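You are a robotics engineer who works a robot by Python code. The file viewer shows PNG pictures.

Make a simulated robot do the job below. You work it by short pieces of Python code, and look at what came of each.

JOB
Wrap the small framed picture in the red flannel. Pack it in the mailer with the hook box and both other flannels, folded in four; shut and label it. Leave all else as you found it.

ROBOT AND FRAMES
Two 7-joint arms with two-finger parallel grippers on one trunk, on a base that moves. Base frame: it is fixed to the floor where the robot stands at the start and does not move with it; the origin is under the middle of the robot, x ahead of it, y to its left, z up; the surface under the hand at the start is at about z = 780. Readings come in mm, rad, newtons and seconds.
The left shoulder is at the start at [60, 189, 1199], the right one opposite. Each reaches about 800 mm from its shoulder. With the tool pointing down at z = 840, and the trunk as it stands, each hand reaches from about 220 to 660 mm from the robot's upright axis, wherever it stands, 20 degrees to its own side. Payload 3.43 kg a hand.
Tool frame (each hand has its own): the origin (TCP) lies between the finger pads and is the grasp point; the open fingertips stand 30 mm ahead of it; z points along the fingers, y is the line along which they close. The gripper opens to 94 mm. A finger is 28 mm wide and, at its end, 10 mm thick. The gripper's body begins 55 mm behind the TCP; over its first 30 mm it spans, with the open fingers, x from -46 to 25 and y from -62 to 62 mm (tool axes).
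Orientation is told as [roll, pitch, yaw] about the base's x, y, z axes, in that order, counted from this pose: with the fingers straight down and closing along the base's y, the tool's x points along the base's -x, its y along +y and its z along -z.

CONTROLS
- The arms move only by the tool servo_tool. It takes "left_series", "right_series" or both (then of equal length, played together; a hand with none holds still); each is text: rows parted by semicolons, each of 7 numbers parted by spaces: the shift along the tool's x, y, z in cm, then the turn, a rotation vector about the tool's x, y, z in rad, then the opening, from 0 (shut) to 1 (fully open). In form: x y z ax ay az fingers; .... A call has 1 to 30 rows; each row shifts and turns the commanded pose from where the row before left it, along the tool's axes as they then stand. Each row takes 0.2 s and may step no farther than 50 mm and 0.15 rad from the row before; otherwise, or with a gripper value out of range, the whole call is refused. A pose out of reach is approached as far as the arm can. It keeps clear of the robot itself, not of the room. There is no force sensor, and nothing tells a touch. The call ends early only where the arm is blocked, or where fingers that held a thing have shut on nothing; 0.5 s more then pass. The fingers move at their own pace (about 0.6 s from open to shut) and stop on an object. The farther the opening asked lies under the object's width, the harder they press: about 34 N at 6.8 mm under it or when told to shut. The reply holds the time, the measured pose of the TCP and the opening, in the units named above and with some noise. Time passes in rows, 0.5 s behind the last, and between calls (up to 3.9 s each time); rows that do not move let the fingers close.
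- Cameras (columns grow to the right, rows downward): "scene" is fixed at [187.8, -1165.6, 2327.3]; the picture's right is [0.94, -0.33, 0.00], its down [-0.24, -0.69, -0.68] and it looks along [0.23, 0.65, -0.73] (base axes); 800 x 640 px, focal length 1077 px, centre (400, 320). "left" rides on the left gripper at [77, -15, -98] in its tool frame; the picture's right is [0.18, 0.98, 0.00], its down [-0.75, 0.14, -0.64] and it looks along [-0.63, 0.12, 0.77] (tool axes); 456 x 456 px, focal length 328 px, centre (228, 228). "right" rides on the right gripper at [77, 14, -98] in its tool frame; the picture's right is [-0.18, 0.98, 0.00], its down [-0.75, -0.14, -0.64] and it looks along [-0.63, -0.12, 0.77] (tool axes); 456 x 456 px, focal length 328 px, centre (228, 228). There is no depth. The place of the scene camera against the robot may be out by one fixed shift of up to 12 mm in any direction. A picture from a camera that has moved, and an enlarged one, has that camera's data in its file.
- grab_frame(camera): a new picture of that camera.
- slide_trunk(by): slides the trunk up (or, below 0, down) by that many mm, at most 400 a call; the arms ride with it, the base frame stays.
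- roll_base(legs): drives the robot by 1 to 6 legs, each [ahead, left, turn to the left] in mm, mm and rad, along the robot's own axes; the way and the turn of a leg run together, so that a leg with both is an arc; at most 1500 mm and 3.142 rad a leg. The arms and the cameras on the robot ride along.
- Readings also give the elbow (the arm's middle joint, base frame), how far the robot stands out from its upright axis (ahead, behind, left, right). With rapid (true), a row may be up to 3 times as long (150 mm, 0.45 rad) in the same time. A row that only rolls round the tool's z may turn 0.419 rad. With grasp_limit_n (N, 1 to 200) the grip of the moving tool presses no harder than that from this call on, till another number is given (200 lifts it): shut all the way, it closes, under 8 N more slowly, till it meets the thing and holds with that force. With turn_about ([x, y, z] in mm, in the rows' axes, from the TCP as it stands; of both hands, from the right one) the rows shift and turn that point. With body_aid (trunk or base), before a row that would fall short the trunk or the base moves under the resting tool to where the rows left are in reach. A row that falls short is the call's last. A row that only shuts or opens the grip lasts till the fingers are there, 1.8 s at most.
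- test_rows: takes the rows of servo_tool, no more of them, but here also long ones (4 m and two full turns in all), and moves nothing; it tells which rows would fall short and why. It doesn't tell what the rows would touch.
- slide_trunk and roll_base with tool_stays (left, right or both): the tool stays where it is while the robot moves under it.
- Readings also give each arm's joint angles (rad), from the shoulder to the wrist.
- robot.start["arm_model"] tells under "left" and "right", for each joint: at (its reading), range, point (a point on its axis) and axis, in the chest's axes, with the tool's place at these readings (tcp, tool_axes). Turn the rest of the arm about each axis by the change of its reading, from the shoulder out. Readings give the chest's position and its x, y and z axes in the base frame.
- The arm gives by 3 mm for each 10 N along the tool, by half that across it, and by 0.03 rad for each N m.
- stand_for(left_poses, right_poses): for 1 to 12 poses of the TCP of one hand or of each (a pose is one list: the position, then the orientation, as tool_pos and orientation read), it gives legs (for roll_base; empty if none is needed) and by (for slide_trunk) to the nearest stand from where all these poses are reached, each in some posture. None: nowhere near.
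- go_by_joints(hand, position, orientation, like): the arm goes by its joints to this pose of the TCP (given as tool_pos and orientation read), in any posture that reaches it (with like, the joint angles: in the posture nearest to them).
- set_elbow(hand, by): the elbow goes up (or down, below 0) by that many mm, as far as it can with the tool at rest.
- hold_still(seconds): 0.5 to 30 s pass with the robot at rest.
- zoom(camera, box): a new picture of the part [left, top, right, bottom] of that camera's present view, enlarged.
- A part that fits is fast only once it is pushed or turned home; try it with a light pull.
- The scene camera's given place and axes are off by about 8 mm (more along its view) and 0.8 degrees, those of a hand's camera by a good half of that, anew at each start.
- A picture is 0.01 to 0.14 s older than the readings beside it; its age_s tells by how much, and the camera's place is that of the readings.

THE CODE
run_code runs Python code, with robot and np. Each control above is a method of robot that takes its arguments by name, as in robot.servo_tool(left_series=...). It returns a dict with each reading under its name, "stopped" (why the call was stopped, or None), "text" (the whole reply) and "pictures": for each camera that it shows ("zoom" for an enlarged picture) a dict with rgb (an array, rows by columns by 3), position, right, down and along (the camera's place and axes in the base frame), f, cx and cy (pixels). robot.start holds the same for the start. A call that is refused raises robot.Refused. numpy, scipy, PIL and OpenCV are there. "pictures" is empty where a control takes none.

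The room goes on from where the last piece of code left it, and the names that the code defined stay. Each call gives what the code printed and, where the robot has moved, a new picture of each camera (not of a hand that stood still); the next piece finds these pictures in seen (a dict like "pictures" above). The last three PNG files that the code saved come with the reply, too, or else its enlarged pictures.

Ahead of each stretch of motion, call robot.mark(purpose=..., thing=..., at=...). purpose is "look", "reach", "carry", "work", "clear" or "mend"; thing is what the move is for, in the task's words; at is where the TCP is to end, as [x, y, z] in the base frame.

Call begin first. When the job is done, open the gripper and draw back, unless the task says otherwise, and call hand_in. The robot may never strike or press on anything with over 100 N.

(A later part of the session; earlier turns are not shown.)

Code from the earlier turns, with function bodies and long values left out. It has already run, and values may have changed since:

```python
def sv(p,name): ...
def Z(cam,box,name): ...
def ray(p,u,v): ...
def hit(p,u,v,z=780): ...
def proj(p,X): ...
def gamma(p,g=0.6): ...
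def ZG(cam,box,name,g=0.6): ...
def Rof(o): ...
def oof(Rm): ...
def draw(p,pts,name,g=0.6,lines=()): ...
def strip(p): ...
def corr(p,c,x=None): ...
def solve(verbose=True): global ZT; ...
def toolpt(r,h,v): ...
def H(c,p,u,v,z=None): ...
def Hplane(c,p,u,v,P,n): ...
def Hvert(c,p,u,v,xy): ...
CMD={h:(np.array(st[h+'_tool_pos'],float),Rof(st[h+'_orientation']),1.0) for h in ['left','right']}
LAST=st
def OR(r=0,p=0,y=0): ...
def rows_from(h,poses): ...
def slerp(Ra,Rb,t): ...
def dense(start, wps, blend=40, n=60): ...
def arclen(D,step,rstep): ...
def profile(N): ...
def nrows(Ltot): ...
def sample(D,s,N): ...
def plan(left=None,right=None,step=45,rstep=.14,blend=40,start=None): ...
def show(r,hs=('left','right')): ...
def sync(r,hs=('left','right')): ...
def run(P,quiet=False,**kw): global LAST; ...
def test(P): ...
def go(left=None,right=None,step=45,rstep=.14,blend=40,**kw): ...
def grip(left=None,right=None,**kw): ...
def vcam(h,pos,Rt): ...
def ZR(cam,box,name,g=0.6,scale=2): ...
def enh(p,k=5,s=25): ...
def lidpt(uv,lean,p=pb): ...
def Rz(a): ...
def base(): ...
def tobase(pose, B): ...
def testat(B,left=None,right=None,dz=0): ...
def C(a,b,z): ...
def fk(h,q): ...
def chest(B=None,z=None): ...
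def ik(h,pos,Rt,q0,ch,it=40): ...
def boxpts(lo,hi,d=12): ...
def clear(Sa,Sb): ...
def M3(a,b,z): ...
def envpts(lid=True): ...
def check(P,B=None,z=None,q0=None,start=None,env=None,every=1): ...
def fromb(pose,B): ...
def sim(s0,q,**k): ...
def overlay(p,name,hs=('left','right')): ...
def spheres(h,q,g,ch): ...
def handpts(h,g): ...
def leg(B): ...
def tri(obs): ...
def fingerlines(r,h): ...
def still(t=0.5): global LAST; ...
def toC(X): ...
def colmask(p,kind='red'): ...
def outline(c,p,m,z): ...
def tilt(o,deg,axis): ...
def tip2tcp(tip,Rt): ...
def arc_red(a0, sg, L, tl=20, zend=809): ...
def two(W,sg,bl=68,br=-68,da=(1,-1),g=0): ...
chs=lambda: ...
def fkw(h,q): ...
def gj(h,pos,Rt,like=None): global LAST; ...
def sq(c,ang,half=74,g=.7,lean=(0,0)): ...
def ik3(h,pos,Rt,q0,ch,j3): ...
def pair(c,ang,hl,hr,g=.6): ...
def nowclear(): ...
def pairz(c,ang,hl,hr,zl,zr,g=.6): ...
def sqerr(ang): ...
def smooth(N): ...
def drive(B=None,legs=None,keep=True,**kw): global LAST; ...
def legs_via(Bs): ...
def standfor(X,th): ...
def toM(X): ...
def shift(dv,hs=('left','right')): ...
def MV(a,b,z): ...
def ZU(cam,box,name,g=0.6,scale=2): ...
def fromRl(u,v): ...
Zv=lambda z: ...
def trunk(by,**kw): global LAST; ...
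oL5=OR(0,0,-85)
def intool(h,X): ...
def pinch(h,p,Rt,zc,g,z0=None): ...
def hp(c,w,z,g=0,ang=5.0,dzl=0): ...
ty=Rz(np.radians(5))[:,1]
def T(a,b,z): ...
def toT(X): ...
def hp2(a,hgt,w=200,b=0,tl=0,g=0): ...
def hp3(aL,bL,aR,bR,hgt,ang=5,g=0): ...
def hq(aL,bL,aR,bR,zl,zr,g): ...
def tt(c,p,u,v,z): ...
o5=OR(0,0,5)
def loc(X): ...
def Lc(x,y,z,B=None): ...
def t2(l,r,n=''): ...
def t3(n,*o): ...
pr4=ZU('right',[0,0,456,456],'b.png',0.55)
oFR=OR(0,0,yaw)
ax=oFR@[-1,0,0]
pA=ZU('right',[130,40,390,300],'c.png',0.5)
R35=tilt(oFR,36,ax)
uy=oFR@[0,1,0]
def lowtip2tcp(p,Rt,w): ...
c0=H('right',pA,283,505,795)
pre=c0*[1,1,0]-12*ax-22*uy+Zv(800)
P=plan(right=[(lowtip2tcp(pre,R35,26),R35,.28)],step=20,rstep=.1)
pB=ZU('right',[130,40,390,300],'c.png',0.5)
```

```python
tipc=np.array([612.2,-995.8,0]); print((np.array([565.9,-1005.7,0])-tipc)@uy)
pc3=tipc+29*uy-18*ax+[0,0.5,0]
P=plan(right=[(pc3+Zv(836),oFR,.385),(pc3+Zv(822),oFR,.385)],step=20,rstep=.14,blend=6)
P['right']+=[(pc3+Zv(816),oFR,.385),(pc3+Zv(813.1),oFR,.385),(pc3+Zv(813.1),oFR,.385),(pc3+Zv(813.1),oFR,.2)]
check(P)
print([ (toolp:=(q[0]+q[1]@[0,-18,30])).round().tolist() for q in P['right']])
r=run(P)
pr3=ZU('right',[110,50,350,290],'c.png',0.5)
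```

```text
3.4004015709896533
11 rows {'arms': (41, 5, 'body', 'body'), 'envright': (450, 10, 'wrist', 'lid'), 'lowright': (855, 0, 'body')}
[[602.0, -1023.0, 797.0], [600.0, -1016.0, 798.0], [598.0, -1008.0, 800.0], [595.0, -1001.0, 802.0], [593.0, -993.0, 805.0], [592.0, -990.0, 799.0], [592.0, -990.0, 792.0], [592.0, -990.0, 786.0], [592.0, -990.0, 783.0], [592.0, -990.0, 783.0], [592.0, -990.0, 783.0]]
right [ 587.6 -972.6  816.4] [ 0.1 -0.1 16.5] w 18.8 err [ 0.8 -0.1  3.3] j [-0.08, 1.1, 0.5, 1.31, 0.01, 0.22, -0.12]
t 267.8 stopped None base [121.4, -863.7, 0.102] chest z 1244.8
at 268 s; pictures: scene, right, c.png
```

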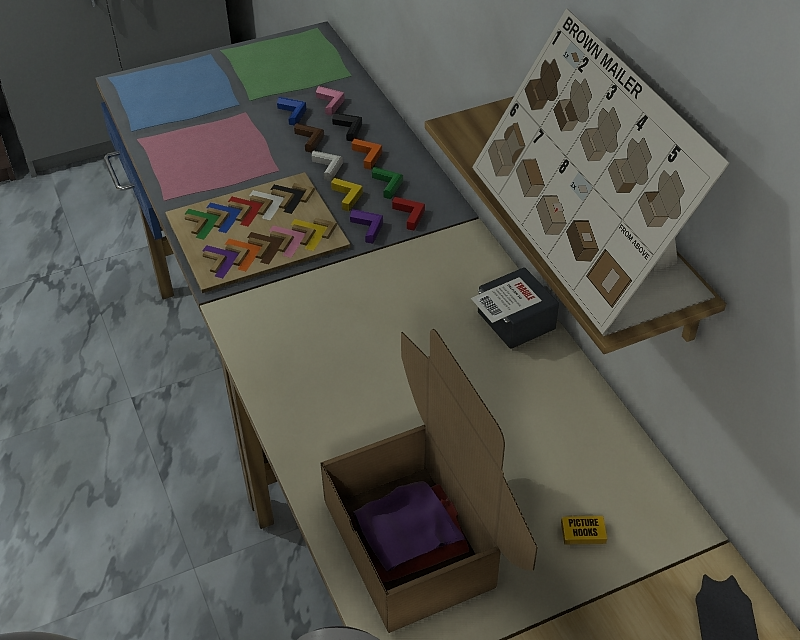

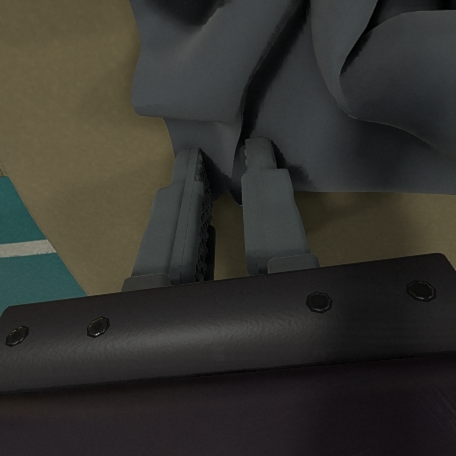

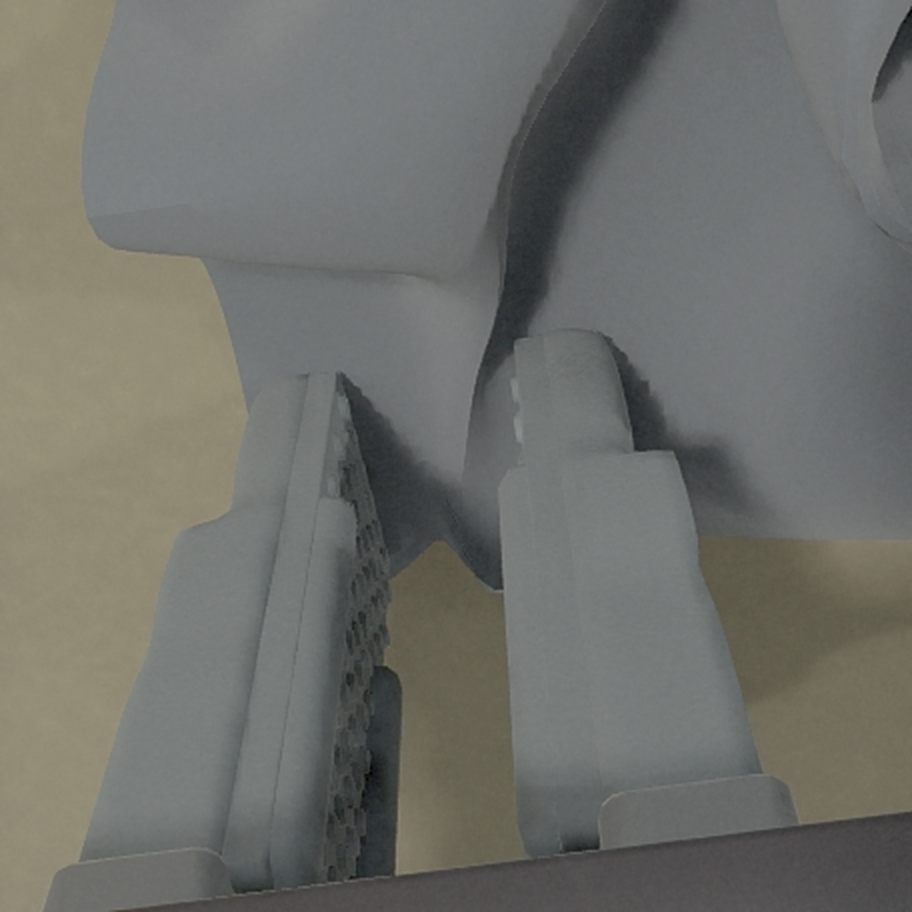

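```python
r=run({'right':[(pc3+Zv(815.2),oFR,.2),(pc3+Zv(815.2),oFR,0)]})
if 1.6<r['right_gripper_width']<3.6:
    robot.mark(purpose='carry',thing='grey flannel',at=[570,-1010,860])
    r=go(right=[(pc3+Zv(835),oFR,0),(pc3+[-8,-22,856],OR(0,0,10),0)],step=20,blend=8)
pr3=ZU('right',[0,0,456,456],'c.png',0.5)
```

```text
right [ 587.1 -972.2  817. ] [ 0.3 -0.3 16.2] w 3.1 err [0.3 0.3 1.8] j [-0.08, 1.09, 0.51, 1.32, 0.03, 0.22, -0.14]
t 273.1 stopped None base [121.4, -863.7, 0.102] chest z 1244.8
right [ 578.1 -994.8  856. ] [0.3 0.  9.9] w 2.9 err [-0.7 -0.3  0. ] j [-0.02, 0.94, 0.54, 1.45, 0.02, 0.21, -0.08]
t 274.4 stopped None base [121.4, -863.7, 0.102] chest z 1244.8
at 274 s; pictures: scene, right, c.png
```

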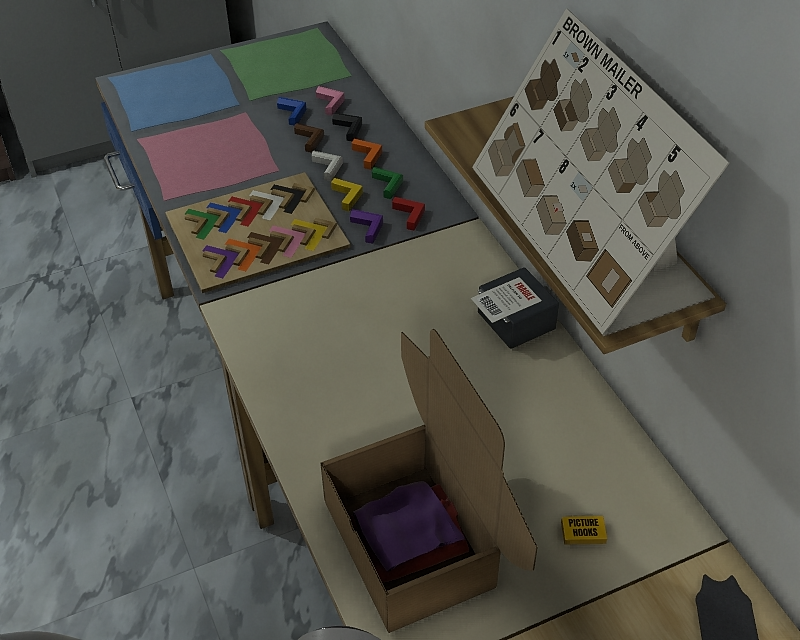

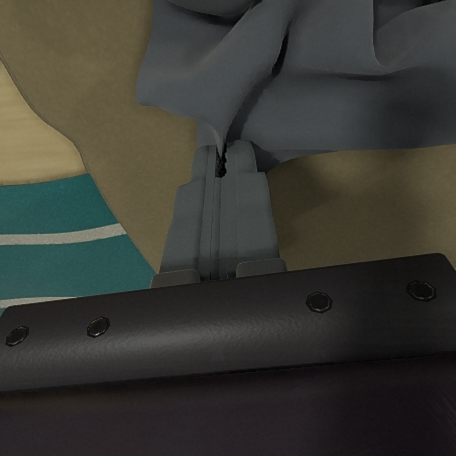

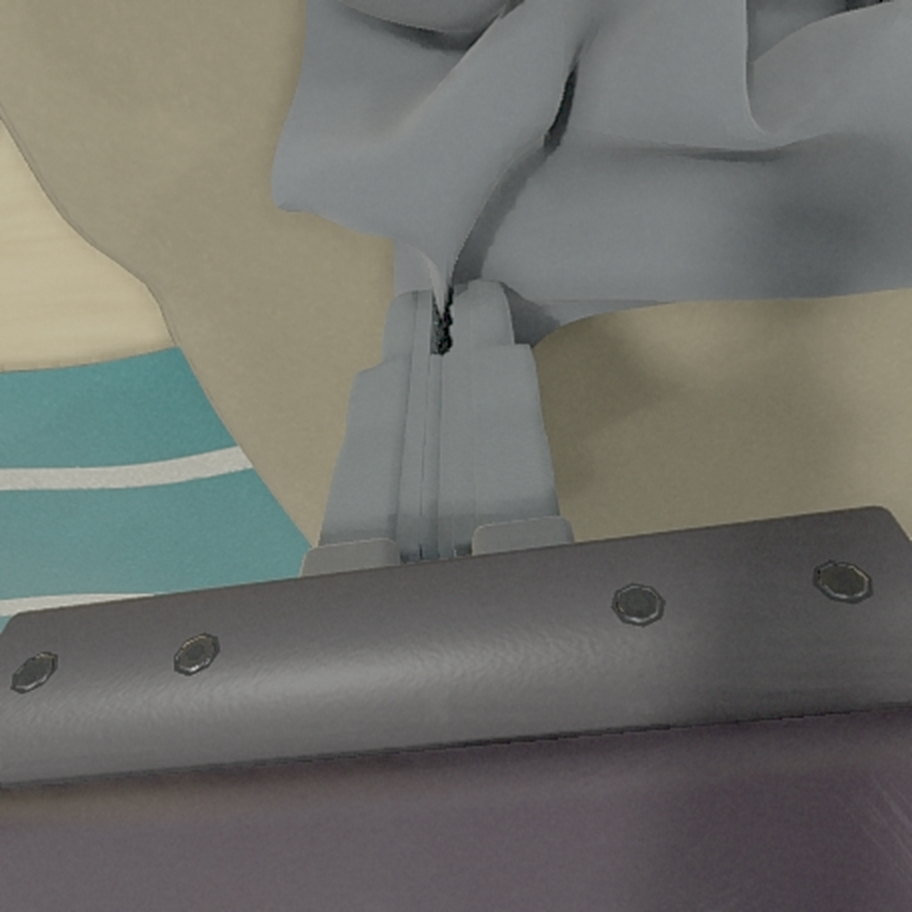

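```python
B=base(); th=np.degrees(B[2]); print(loc.__name__)
def loc(X,B=None):
    B=base() if B is None else B
    return Rz(-B[2])@(np.array(X)-[B[0],B[1],0])
print(loc(CMD['left'][0]),loc(CMD['right'][0]))
oLb=OR(0,0,th-90); oRb=OR(0,0,th)
robot.mark(purpose='carry',thing='grey flannel to the bench',at=[500,145,1255])
P=plan(left=[(Lc(415,-25,940),oLb,0),(Lc(385,0,1040),oLb,0),(Lc(365,60,1095),oLb,0)],right=[(Lc(418,-190,940),oRb,0),(Lc(385,-172,1040),oRb,0),(Lc(365,-115,1095),oRb,0)],step=35)
check(P); test(P)
```

```text
loc
[434.3 -30.5 851.5] [ 441.7 -176.7  856. ]
10 rows {'arms': (65, 3, 'wrist', 'wrist'), 'envleft': (272, 0, 'cam', 'lid'), 'lowleft': (920, 0, 'body'), 'envright': (443, 9, 'body', 'lid'), 'lowright': (927, 0, 'body')}
10 rows: every row is in reach
at 274 s; pictures: scene
```

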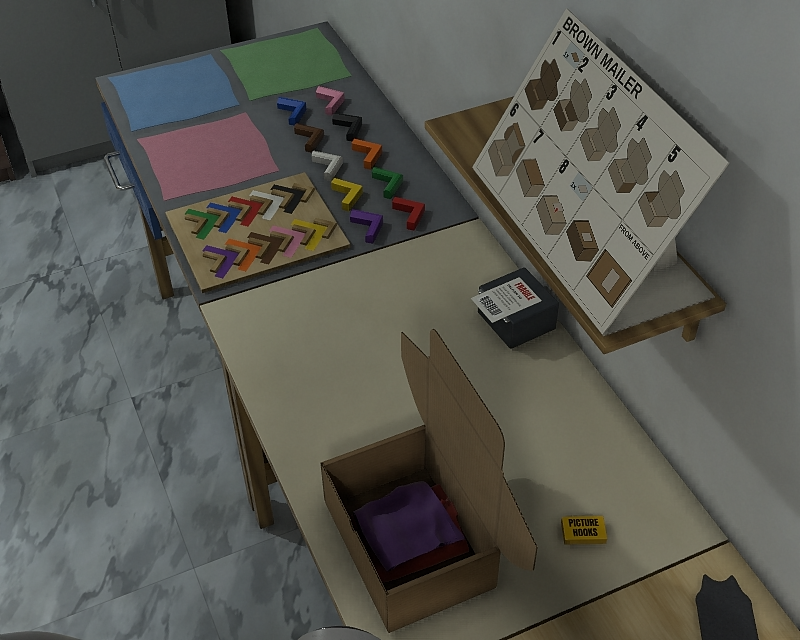

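```python
r=run(P,quiet=True)
r=trunk(165)
pl=ZU('left',[0,0,456,456],'b.png',0.5)
pr=ZU('right',[0,0,456,456],'c.png',0.5)
```

```text
left [ 478.4 -767.6 1260. ] [ -0.1  -0.1 -84.4] w 2.5 err [ 0.  -0.8  0. ] j [-0.41, 0.01, 0.77, 1.7, 0.0, 0.66, -1.16]
right [ 496.1 -941.6 1259.3] [-0.1 -0.1  5.7] w 2.1 err [-0.1 -0.7 -0.7] j [-0.23, 0.19, 0.38, 2.04, -0.0, 0.52, 0.23]
t 279.5 stopped None base [121.4, -863.7, 0.102] chest z 1410.2
at 280 s; pictures: scene, right, left, b.png, c.png
```

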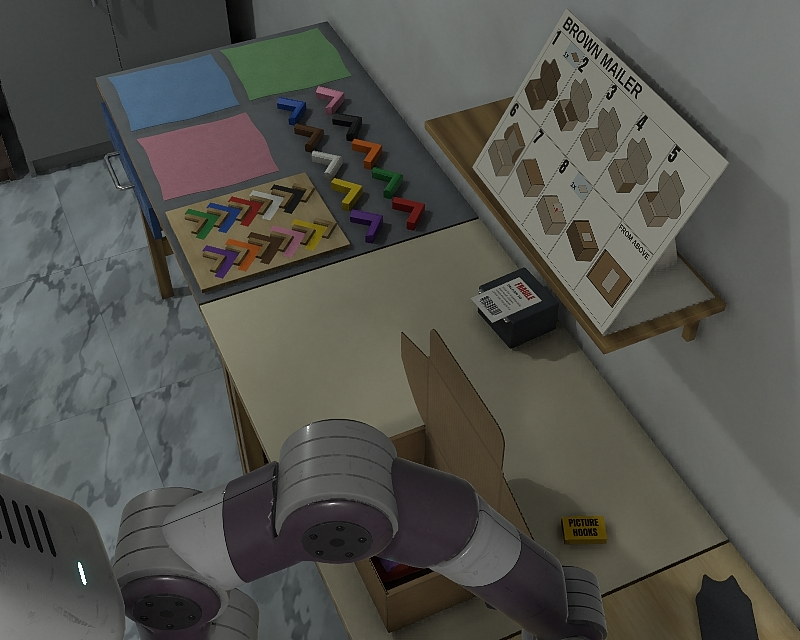

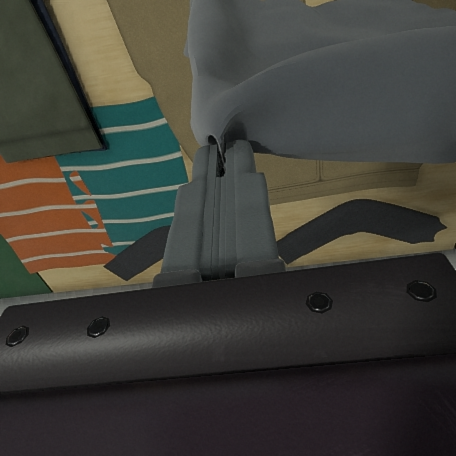

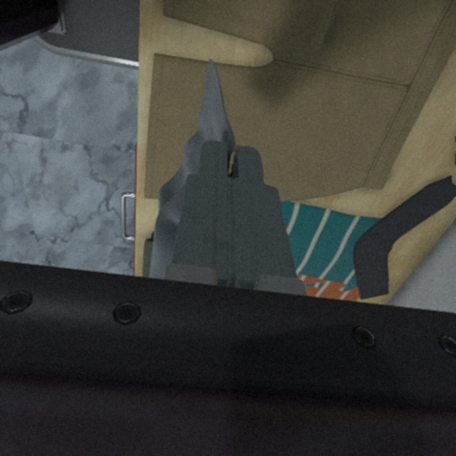

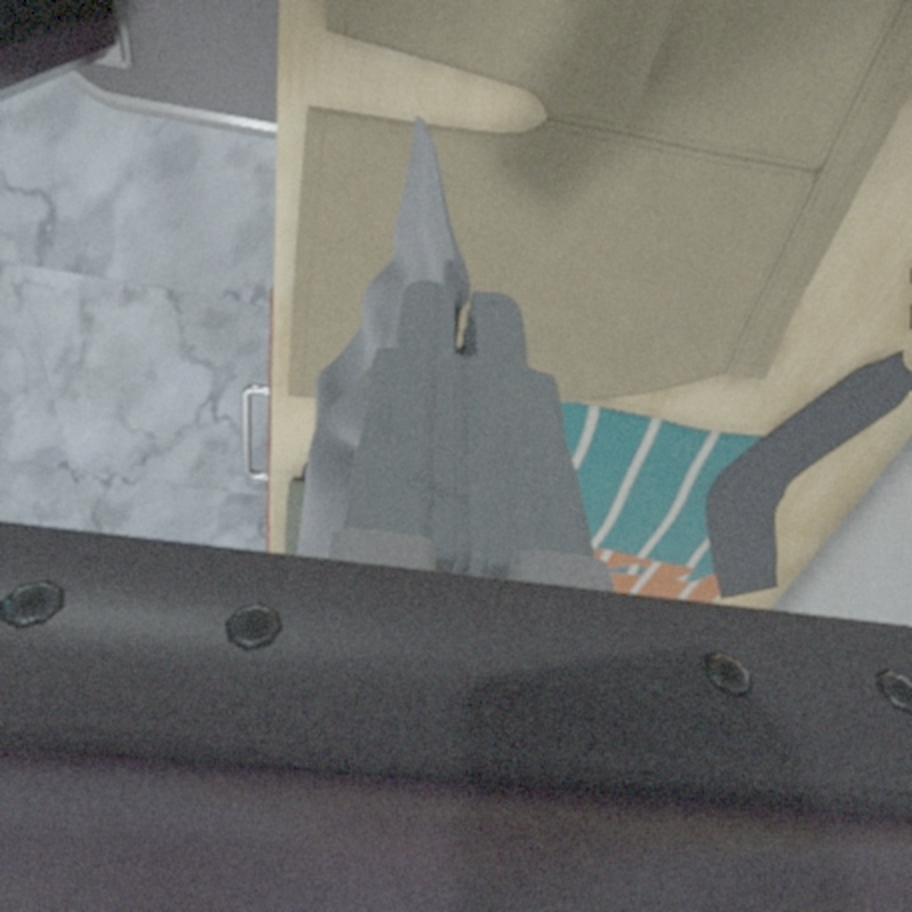

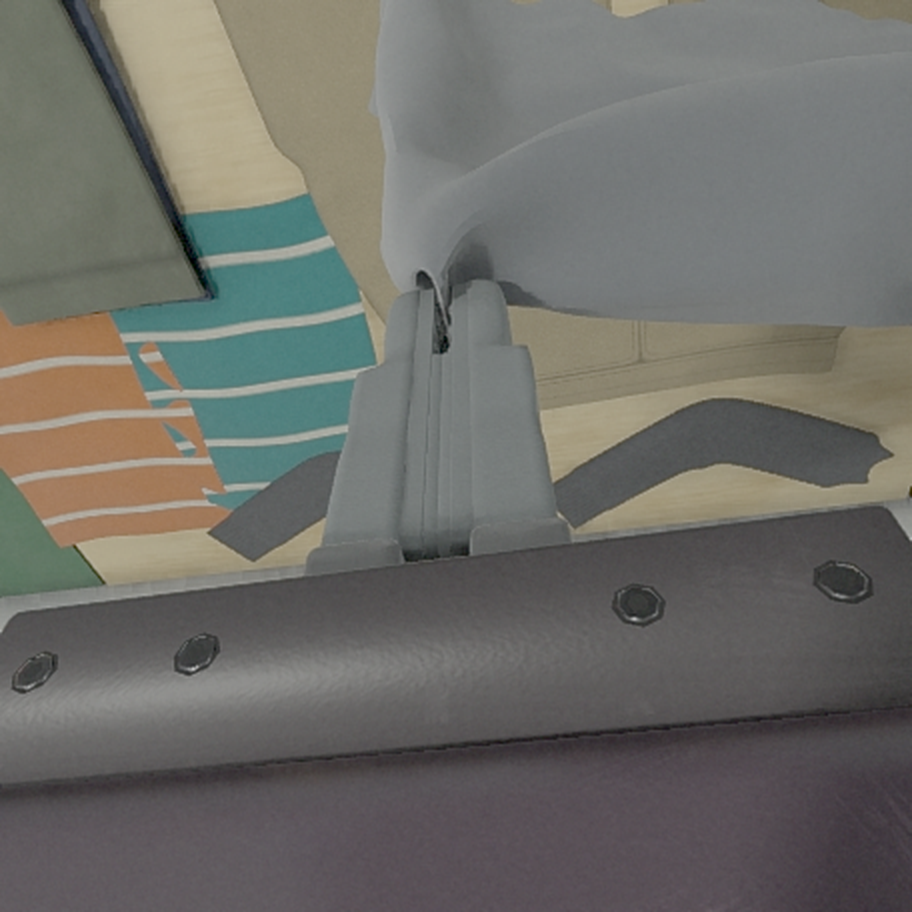

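```python
pL=np.array(LAST['left_tool_pos']); yb=Rz(base()[2])[:,1]
for off in (-20,0,20,40): print(off,loc(Hplane('left',pl,420,118,pL+off*yb,yb)).round())
pR=np.array(LAST['right_tool_pos']); xb=Rz(base()[2])[:,0]
for off in (-30,-15,0): print(off,[loc(Hplane('right',pr,u,v,pR+off*xb,xb)).round() for u,v in ((370,105),(560,5),(660,10),(905,20),(700,322))])
```

```text
-20 [349.  39. 949.]
0 [ 350.   59. 1035.]
20 [ 350.   79. 1121.]
40 [ 351.   99. 1206.]
-30 [array([ 335., -138., 1121.]), array([335., -61., 996.]), array([ 335.,  -32., 1064.]), array([ 335.,    9., 1156.]), array([ 335.,  -78., 1285.])]
-15 [array([ 350., -150., 1042.]), array([350., -47., 874.]), array([350.,  -9., 966.]), array([ 350.,   46., 1088.]), array([ 350.,  -71., 1261.])]
0 [array([ 365., -162.,  963.]), array([365., -34., 753.]), array([365.,  14., 867.]), array([ 365.,   83., 1020.]), array([ 365.,  -63., 1237.])]
at 280 s; pictures: none, as the robot has not moved
```

```python
r=drive(B=(80.7,225,0.087))
sync(LAST,['left','right'])
print(toT(CMD['left'][0]),toT(CMD['right'][0]))
ps=ZG('scene',[170,90,430,350],'a.png',0.55)
pl=ZU('left',[0,0,456,456],'b.png',0.5)
pr=ZU('right',[0,0,456,456],'c.png',0.5)
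```

```text
left [ 440.   304.9 1260.1] [ -0.1  -0.1 -84.7] w 2.5 err [-3.4 -2.8  0.1] j [-0.41, 0.01, 0.77, 1.7, 0.0, 0.66, -1.16]
right [ 456.8  130.9 1260. ] [-0.1 -0.1  5.4] w 2.1 err [-2.7 -2.5  0. ] j [-0.23, 0.19, 0.38, 2.04, -0.0, 0.53, 0.23]
t 287.2 stopped None base [85.5, 214.4, 0.092] chest z 1410.2
[ -33.5   76.1 1260.1] [ -31.9  -98.7 1260. ]
at 289 s; pictures: scene, right, left, a.png, b.png, c.png
```

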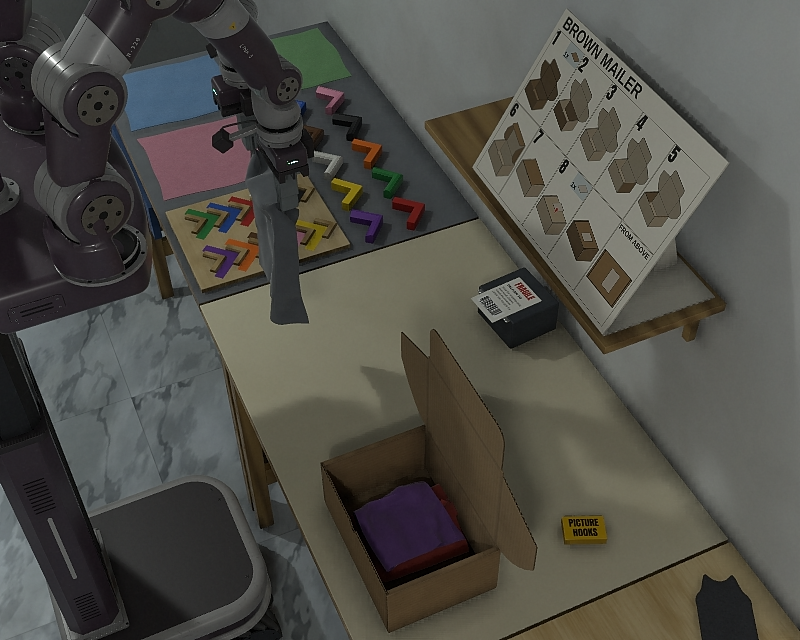

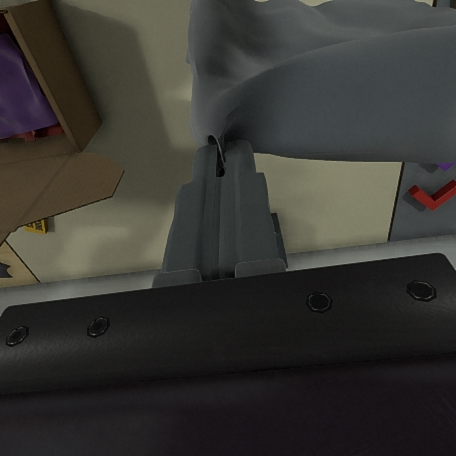

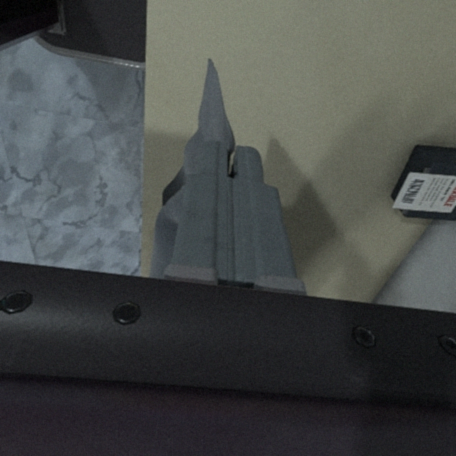

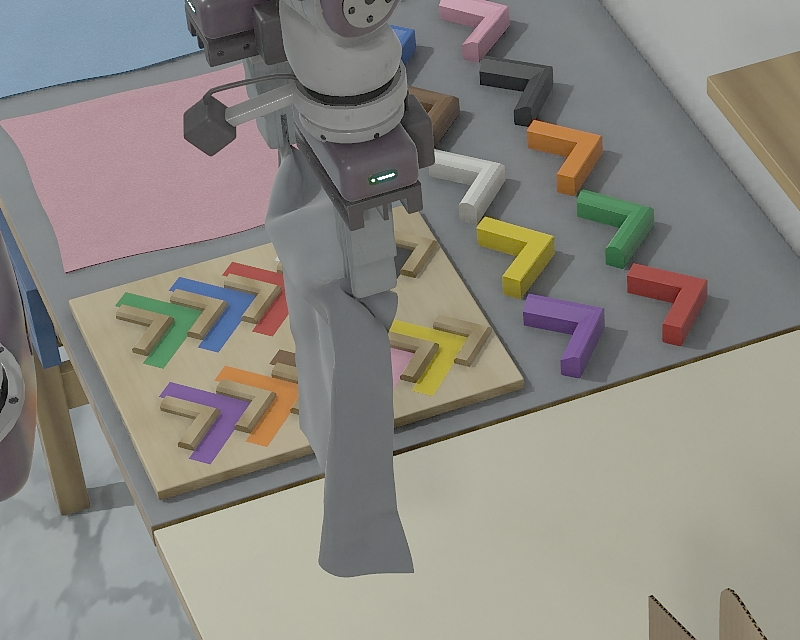

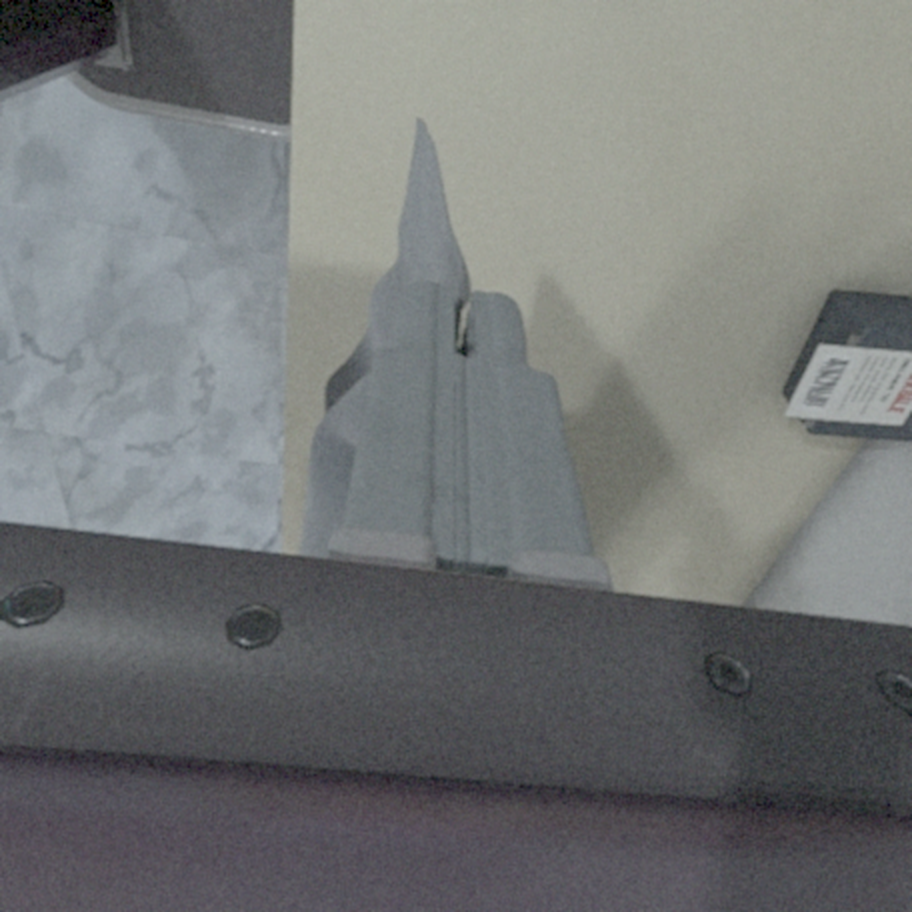

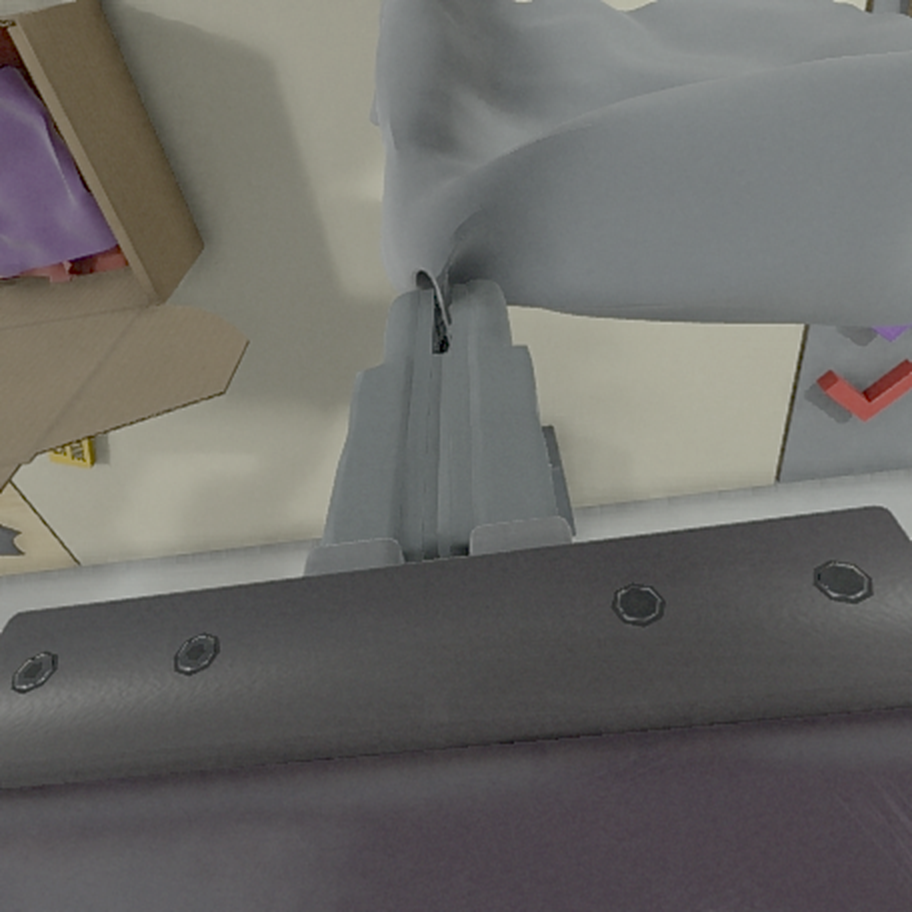

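```python
oRin=OR(0,0,-80)
for zc in (1410,1350,1300,1245):
    ch=chest(z=zc); out=[]
    for h,p,Rt in (('left',T(115,105,815),oL5),('right',T(115,-105,815),oRin),('right',M3(-90,60,860),o5),('right',M3(-90,-74,960),o5),('left',T(100,105,1100),oL5)):
        q,e=ik(h,p,Rt,np.array(LAST[h+'_joint angles']),ch,it=100); out.append((round(e),round(q[3],2),round(q[5],2)))
    print(zc,out)
for n,(u,v) in dict(c=(413,571),c2=(322,565),top=(395,300)).items(): print(n,toT(Hplane('scene',ps,u,v,T(0,-100,0),ty)))
```

```text
1410 [(16, np.float64(0.2), np.float64(0.73)), (7, np.float64(0.31), np.float64(0.71)), (0, np.float64(1.07), np.float64(0.31)), (0, np.float64(0.7), np.float64(0.72)), (0, np.float64(1.08), np.float64(0.6))]
1350 [(0, np.float64(0.42), np.float64(0.63)), (0, np.float64(0.72), np.float64(0.51)), (0, np.float64(1.05), np.float64(0.31)), (0, np.float64(0.9), np.float64(0.69)), (0, np.float64(1.17), np.float64(0.69))]
1300 [(0, np.float64(0.6), np.float64(0.57)), (0, np.float64(0.92), np.float64(0.45)), (0, np.float64(1.2), np.float64(0.31)), (0, np.float64(1.02), np.float64(0.71)), (0, np.float64(1.21), np.float64(0.78))]
1245 [(0, np.float64(0.77), np.float64(0.55)), (0, np.float64(1.1), np.float64(0.44)), (0, np.float64(1.34), np.float64(0.34)), (0, np.float64(1.11), np.float64(0.77)), (0, np.float64(1.24), np.float64(0.9))]
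c [ -27.8 -100.   960.6]
c2 [ -93.5 -100.   995.6]
top [ -21.7 -100.  1213. ]
at 289 s; pictures: none, as the robot has not moved
```

```python
robot.mark(purpose='work',thing='grey flannel (spread and fold in half)',at=T(90,-100,1150).tolist())
P=plan(left=[(T(80,97,1240),oL5,0)],right=[(T(80,-103,1240),oRin,0)],step=30,rstep=.14)
check(P); test(P)
r=run(P,quiet=True)
r=trunk(-110)
ps=ZG('scene',[220,110,480,370],'a.png',0.55)
pl=ZU('left',[0,0,456,456],'b.png',0.5)
pr=ZU('right',[0,0,456,456],'c.png',0.5)
```

```text
12 rows {'arms': (42, 7, 'body', 'cam'), 'envleft': (371, 7, 'finger', 'lid'), 'lowleft': (1295, 11, 'body'), 'envright': (206, 11, 'finger', 'lid'), 'lowright': (1295, 11, 'body')}
12 rows: every row is in reach
left [ 549.9  335.2 1130.1] [ -0.1  -0.1 -84.7] w 2.5 err [-1.3 -0.4  0.1] j [-0.26, 0.37, 0.66, 1.31, 0.0, 0.8, -1.31]
right [ 567.3  136.  1130.7] [  0.1   0.2 -80. ] w 2.2 err [-1.4 -0.4  0.7] j [-0.16, 0.53, 0.28, 1.63, 0.0, 0.69, 1.64]
t 293.7 stopped None base [85.5, 214.3, 0.092] chest z 1300.2
at 295 s; pictures: scene, right, left, a.png, b.png, c.png
```

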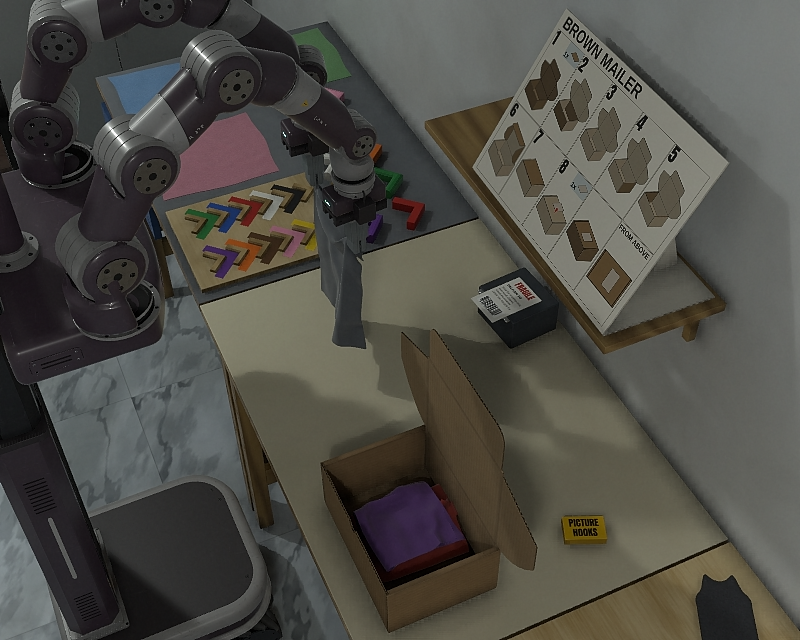

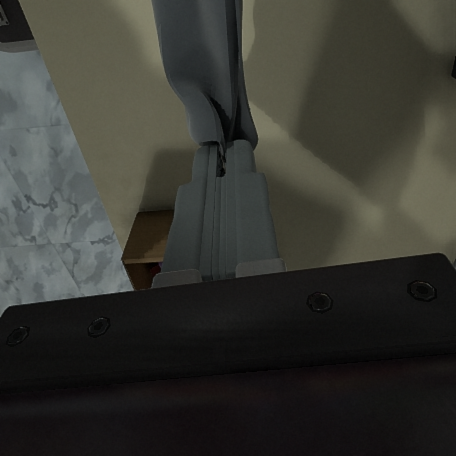

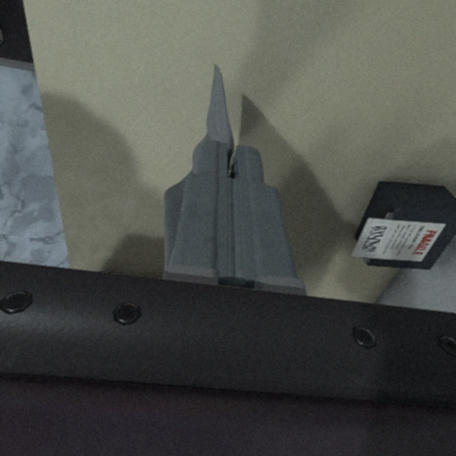

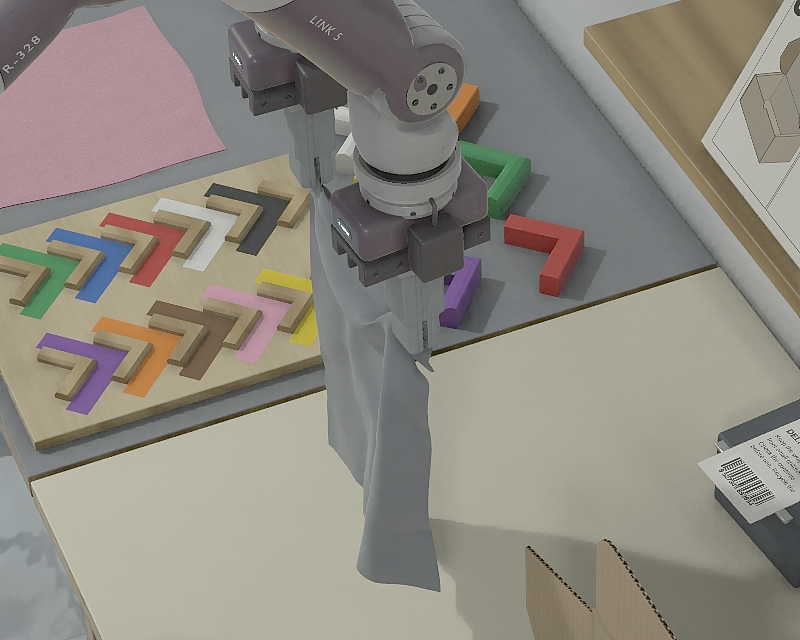

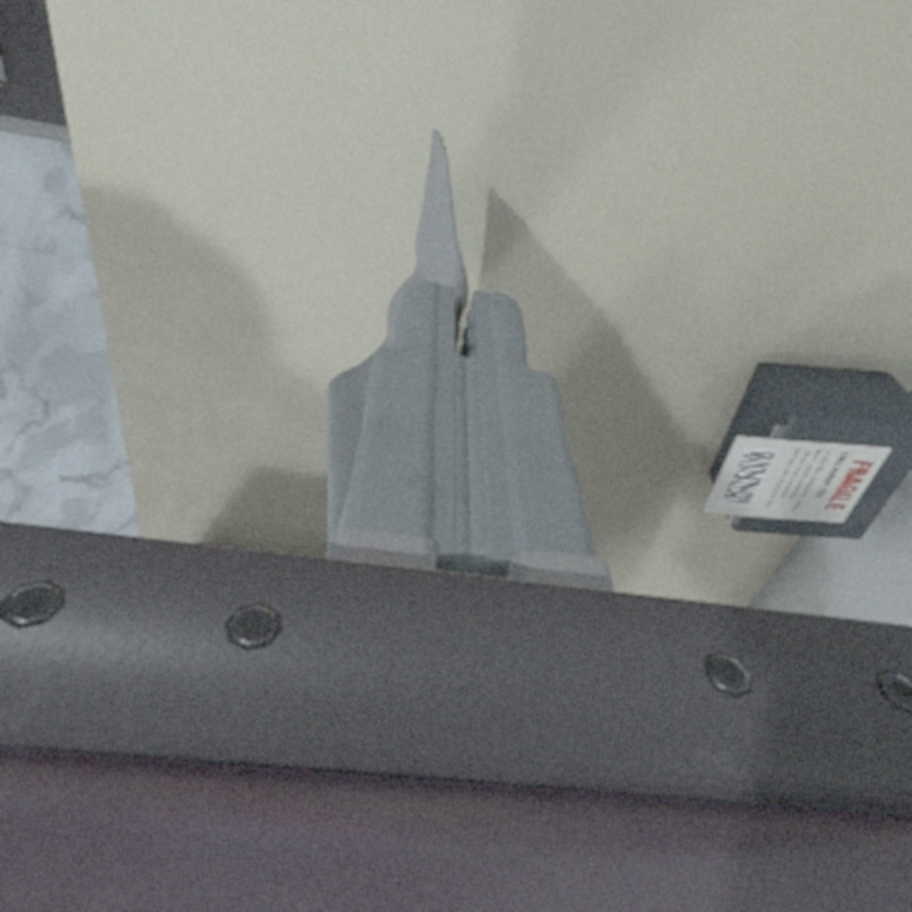

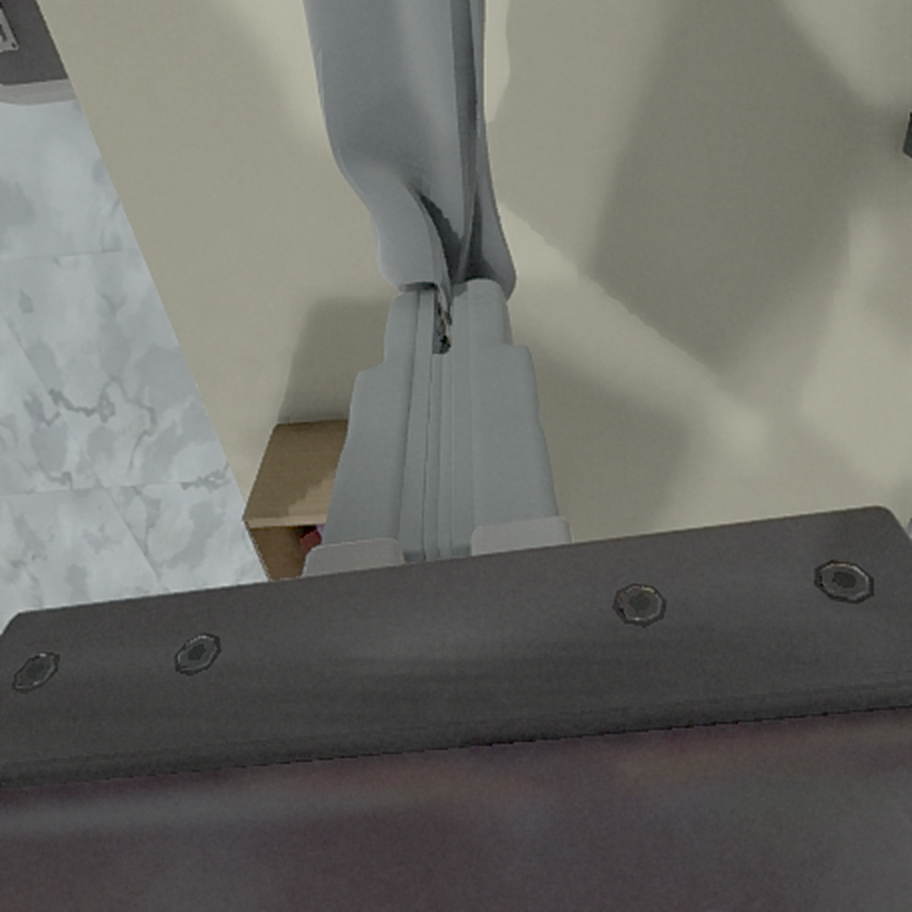

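```python
X=t3('low left',('scene',ps,(330,445)),('left',pl,(437,130))); print(toT(X))
for z in (X[2]-15,X[2],X[2]+15): print(z,[toT(H('scene',ps,u,v,z)).round() for u,v in ((440,590),(360,578),(366,490),(330,445))])
p2=ZG('scene',[300,170,400,270],'a.png',0.5)
pl2=ZU('left',[130,120,330,320],'b.png',0.4)
```

```text
low left [543.  315.5 838.6] [3.7, 3.7]
[ 70.   77.7 838.6]
823.6096770606583 [array([ 89., -90., 824.]), array([ 38., -53., 824.]), array([ 78.,  33., 824.]), array([ 71.,  93., 824.])]
838.6096770606583 [array([  84., -103.,  839.]), array([ 34., -66., 839.]), array([ 73.,  19., 839.]), array([ 66.,  78., 839.])]
853.6096770606583 [array([  79., -116.,  854.]), array([ 29., -79., 854.]), array([ 69.,   5., 854.]), array([ 62.,  64., 854.])]
at 295 s; pictures: a.png, b.png
```

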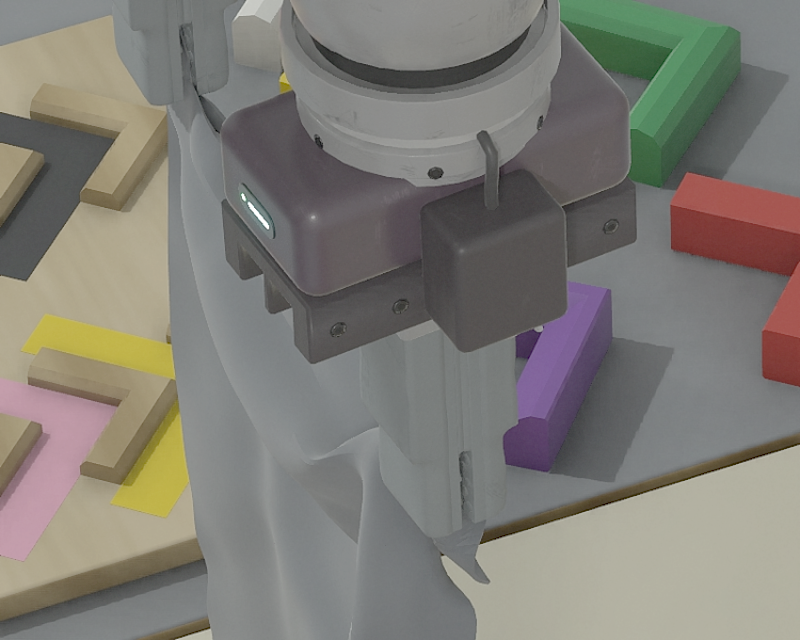

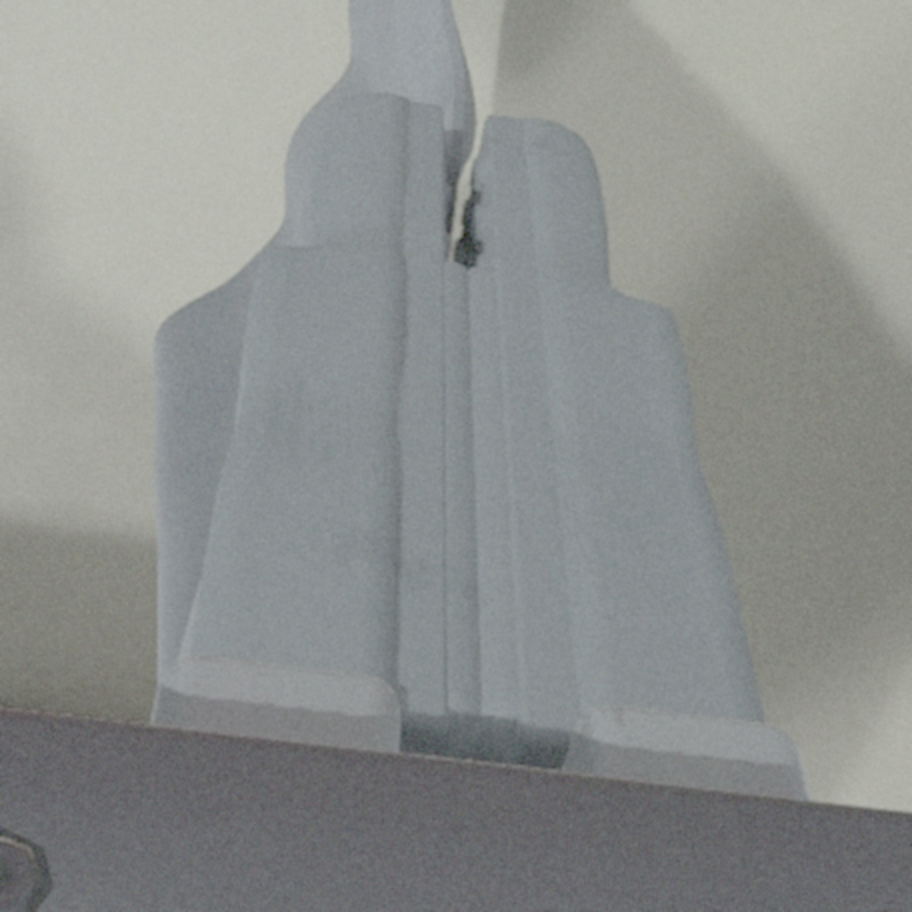

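```python
def hg(a,z,w=203,b=-3): return (T(a,b+w/2,z),oL5,0),(T(a,b-w/2,z),oRin,0)
W=[hg(125,1098),hg(105,1062),hg(20,1005),hg(-55,962),hg(-90,940)]
P=plan(left=[w[0] for w in W],right=[w[1] for w in W],step=28,blend=20)
check(P); test(P)
r=run(P)
ps=ZG('scene',[220,220,420,420],'a.png',0.55)
pl=ZU('left',[0,0,456,456],'b.png',0.5)
pr=ZU('right',[0,0,456,456],'c.png',0.5)
```

```text
13 rows {'arms': (48, 0, 'body', 'cam'), 'envleft': (312, 5, 'body', 'lid'), 'lowleft': (995, 12, 'body'), 'envright': (113, 5, 'body', 'lid'), 'lowright': (995, 12, 'body')}
13 rows: every row is in reach
left [381.8 321.7 940.2] [  0.2   0.  -85.3] w 2.5 err [ 0.  -0.6  0.2] j [-0.42, 0.43, 1.11, 1.57, -0.05, 0.03, -1.1]
right [398.9 120.3 940.4] [  0.2   0.2 -80. ] w 2.2 err [-0.6  0.2  0.4] j [-0.26, 0.66, 0.74, 1.89, -0.01, -0.16, 1.76]
t 297.8 stopped None base [85.5, 214.3, 0.092] chest z 1300.2
at 299 s; pictures: scene, right, left, a.png, b.png, c.png
```

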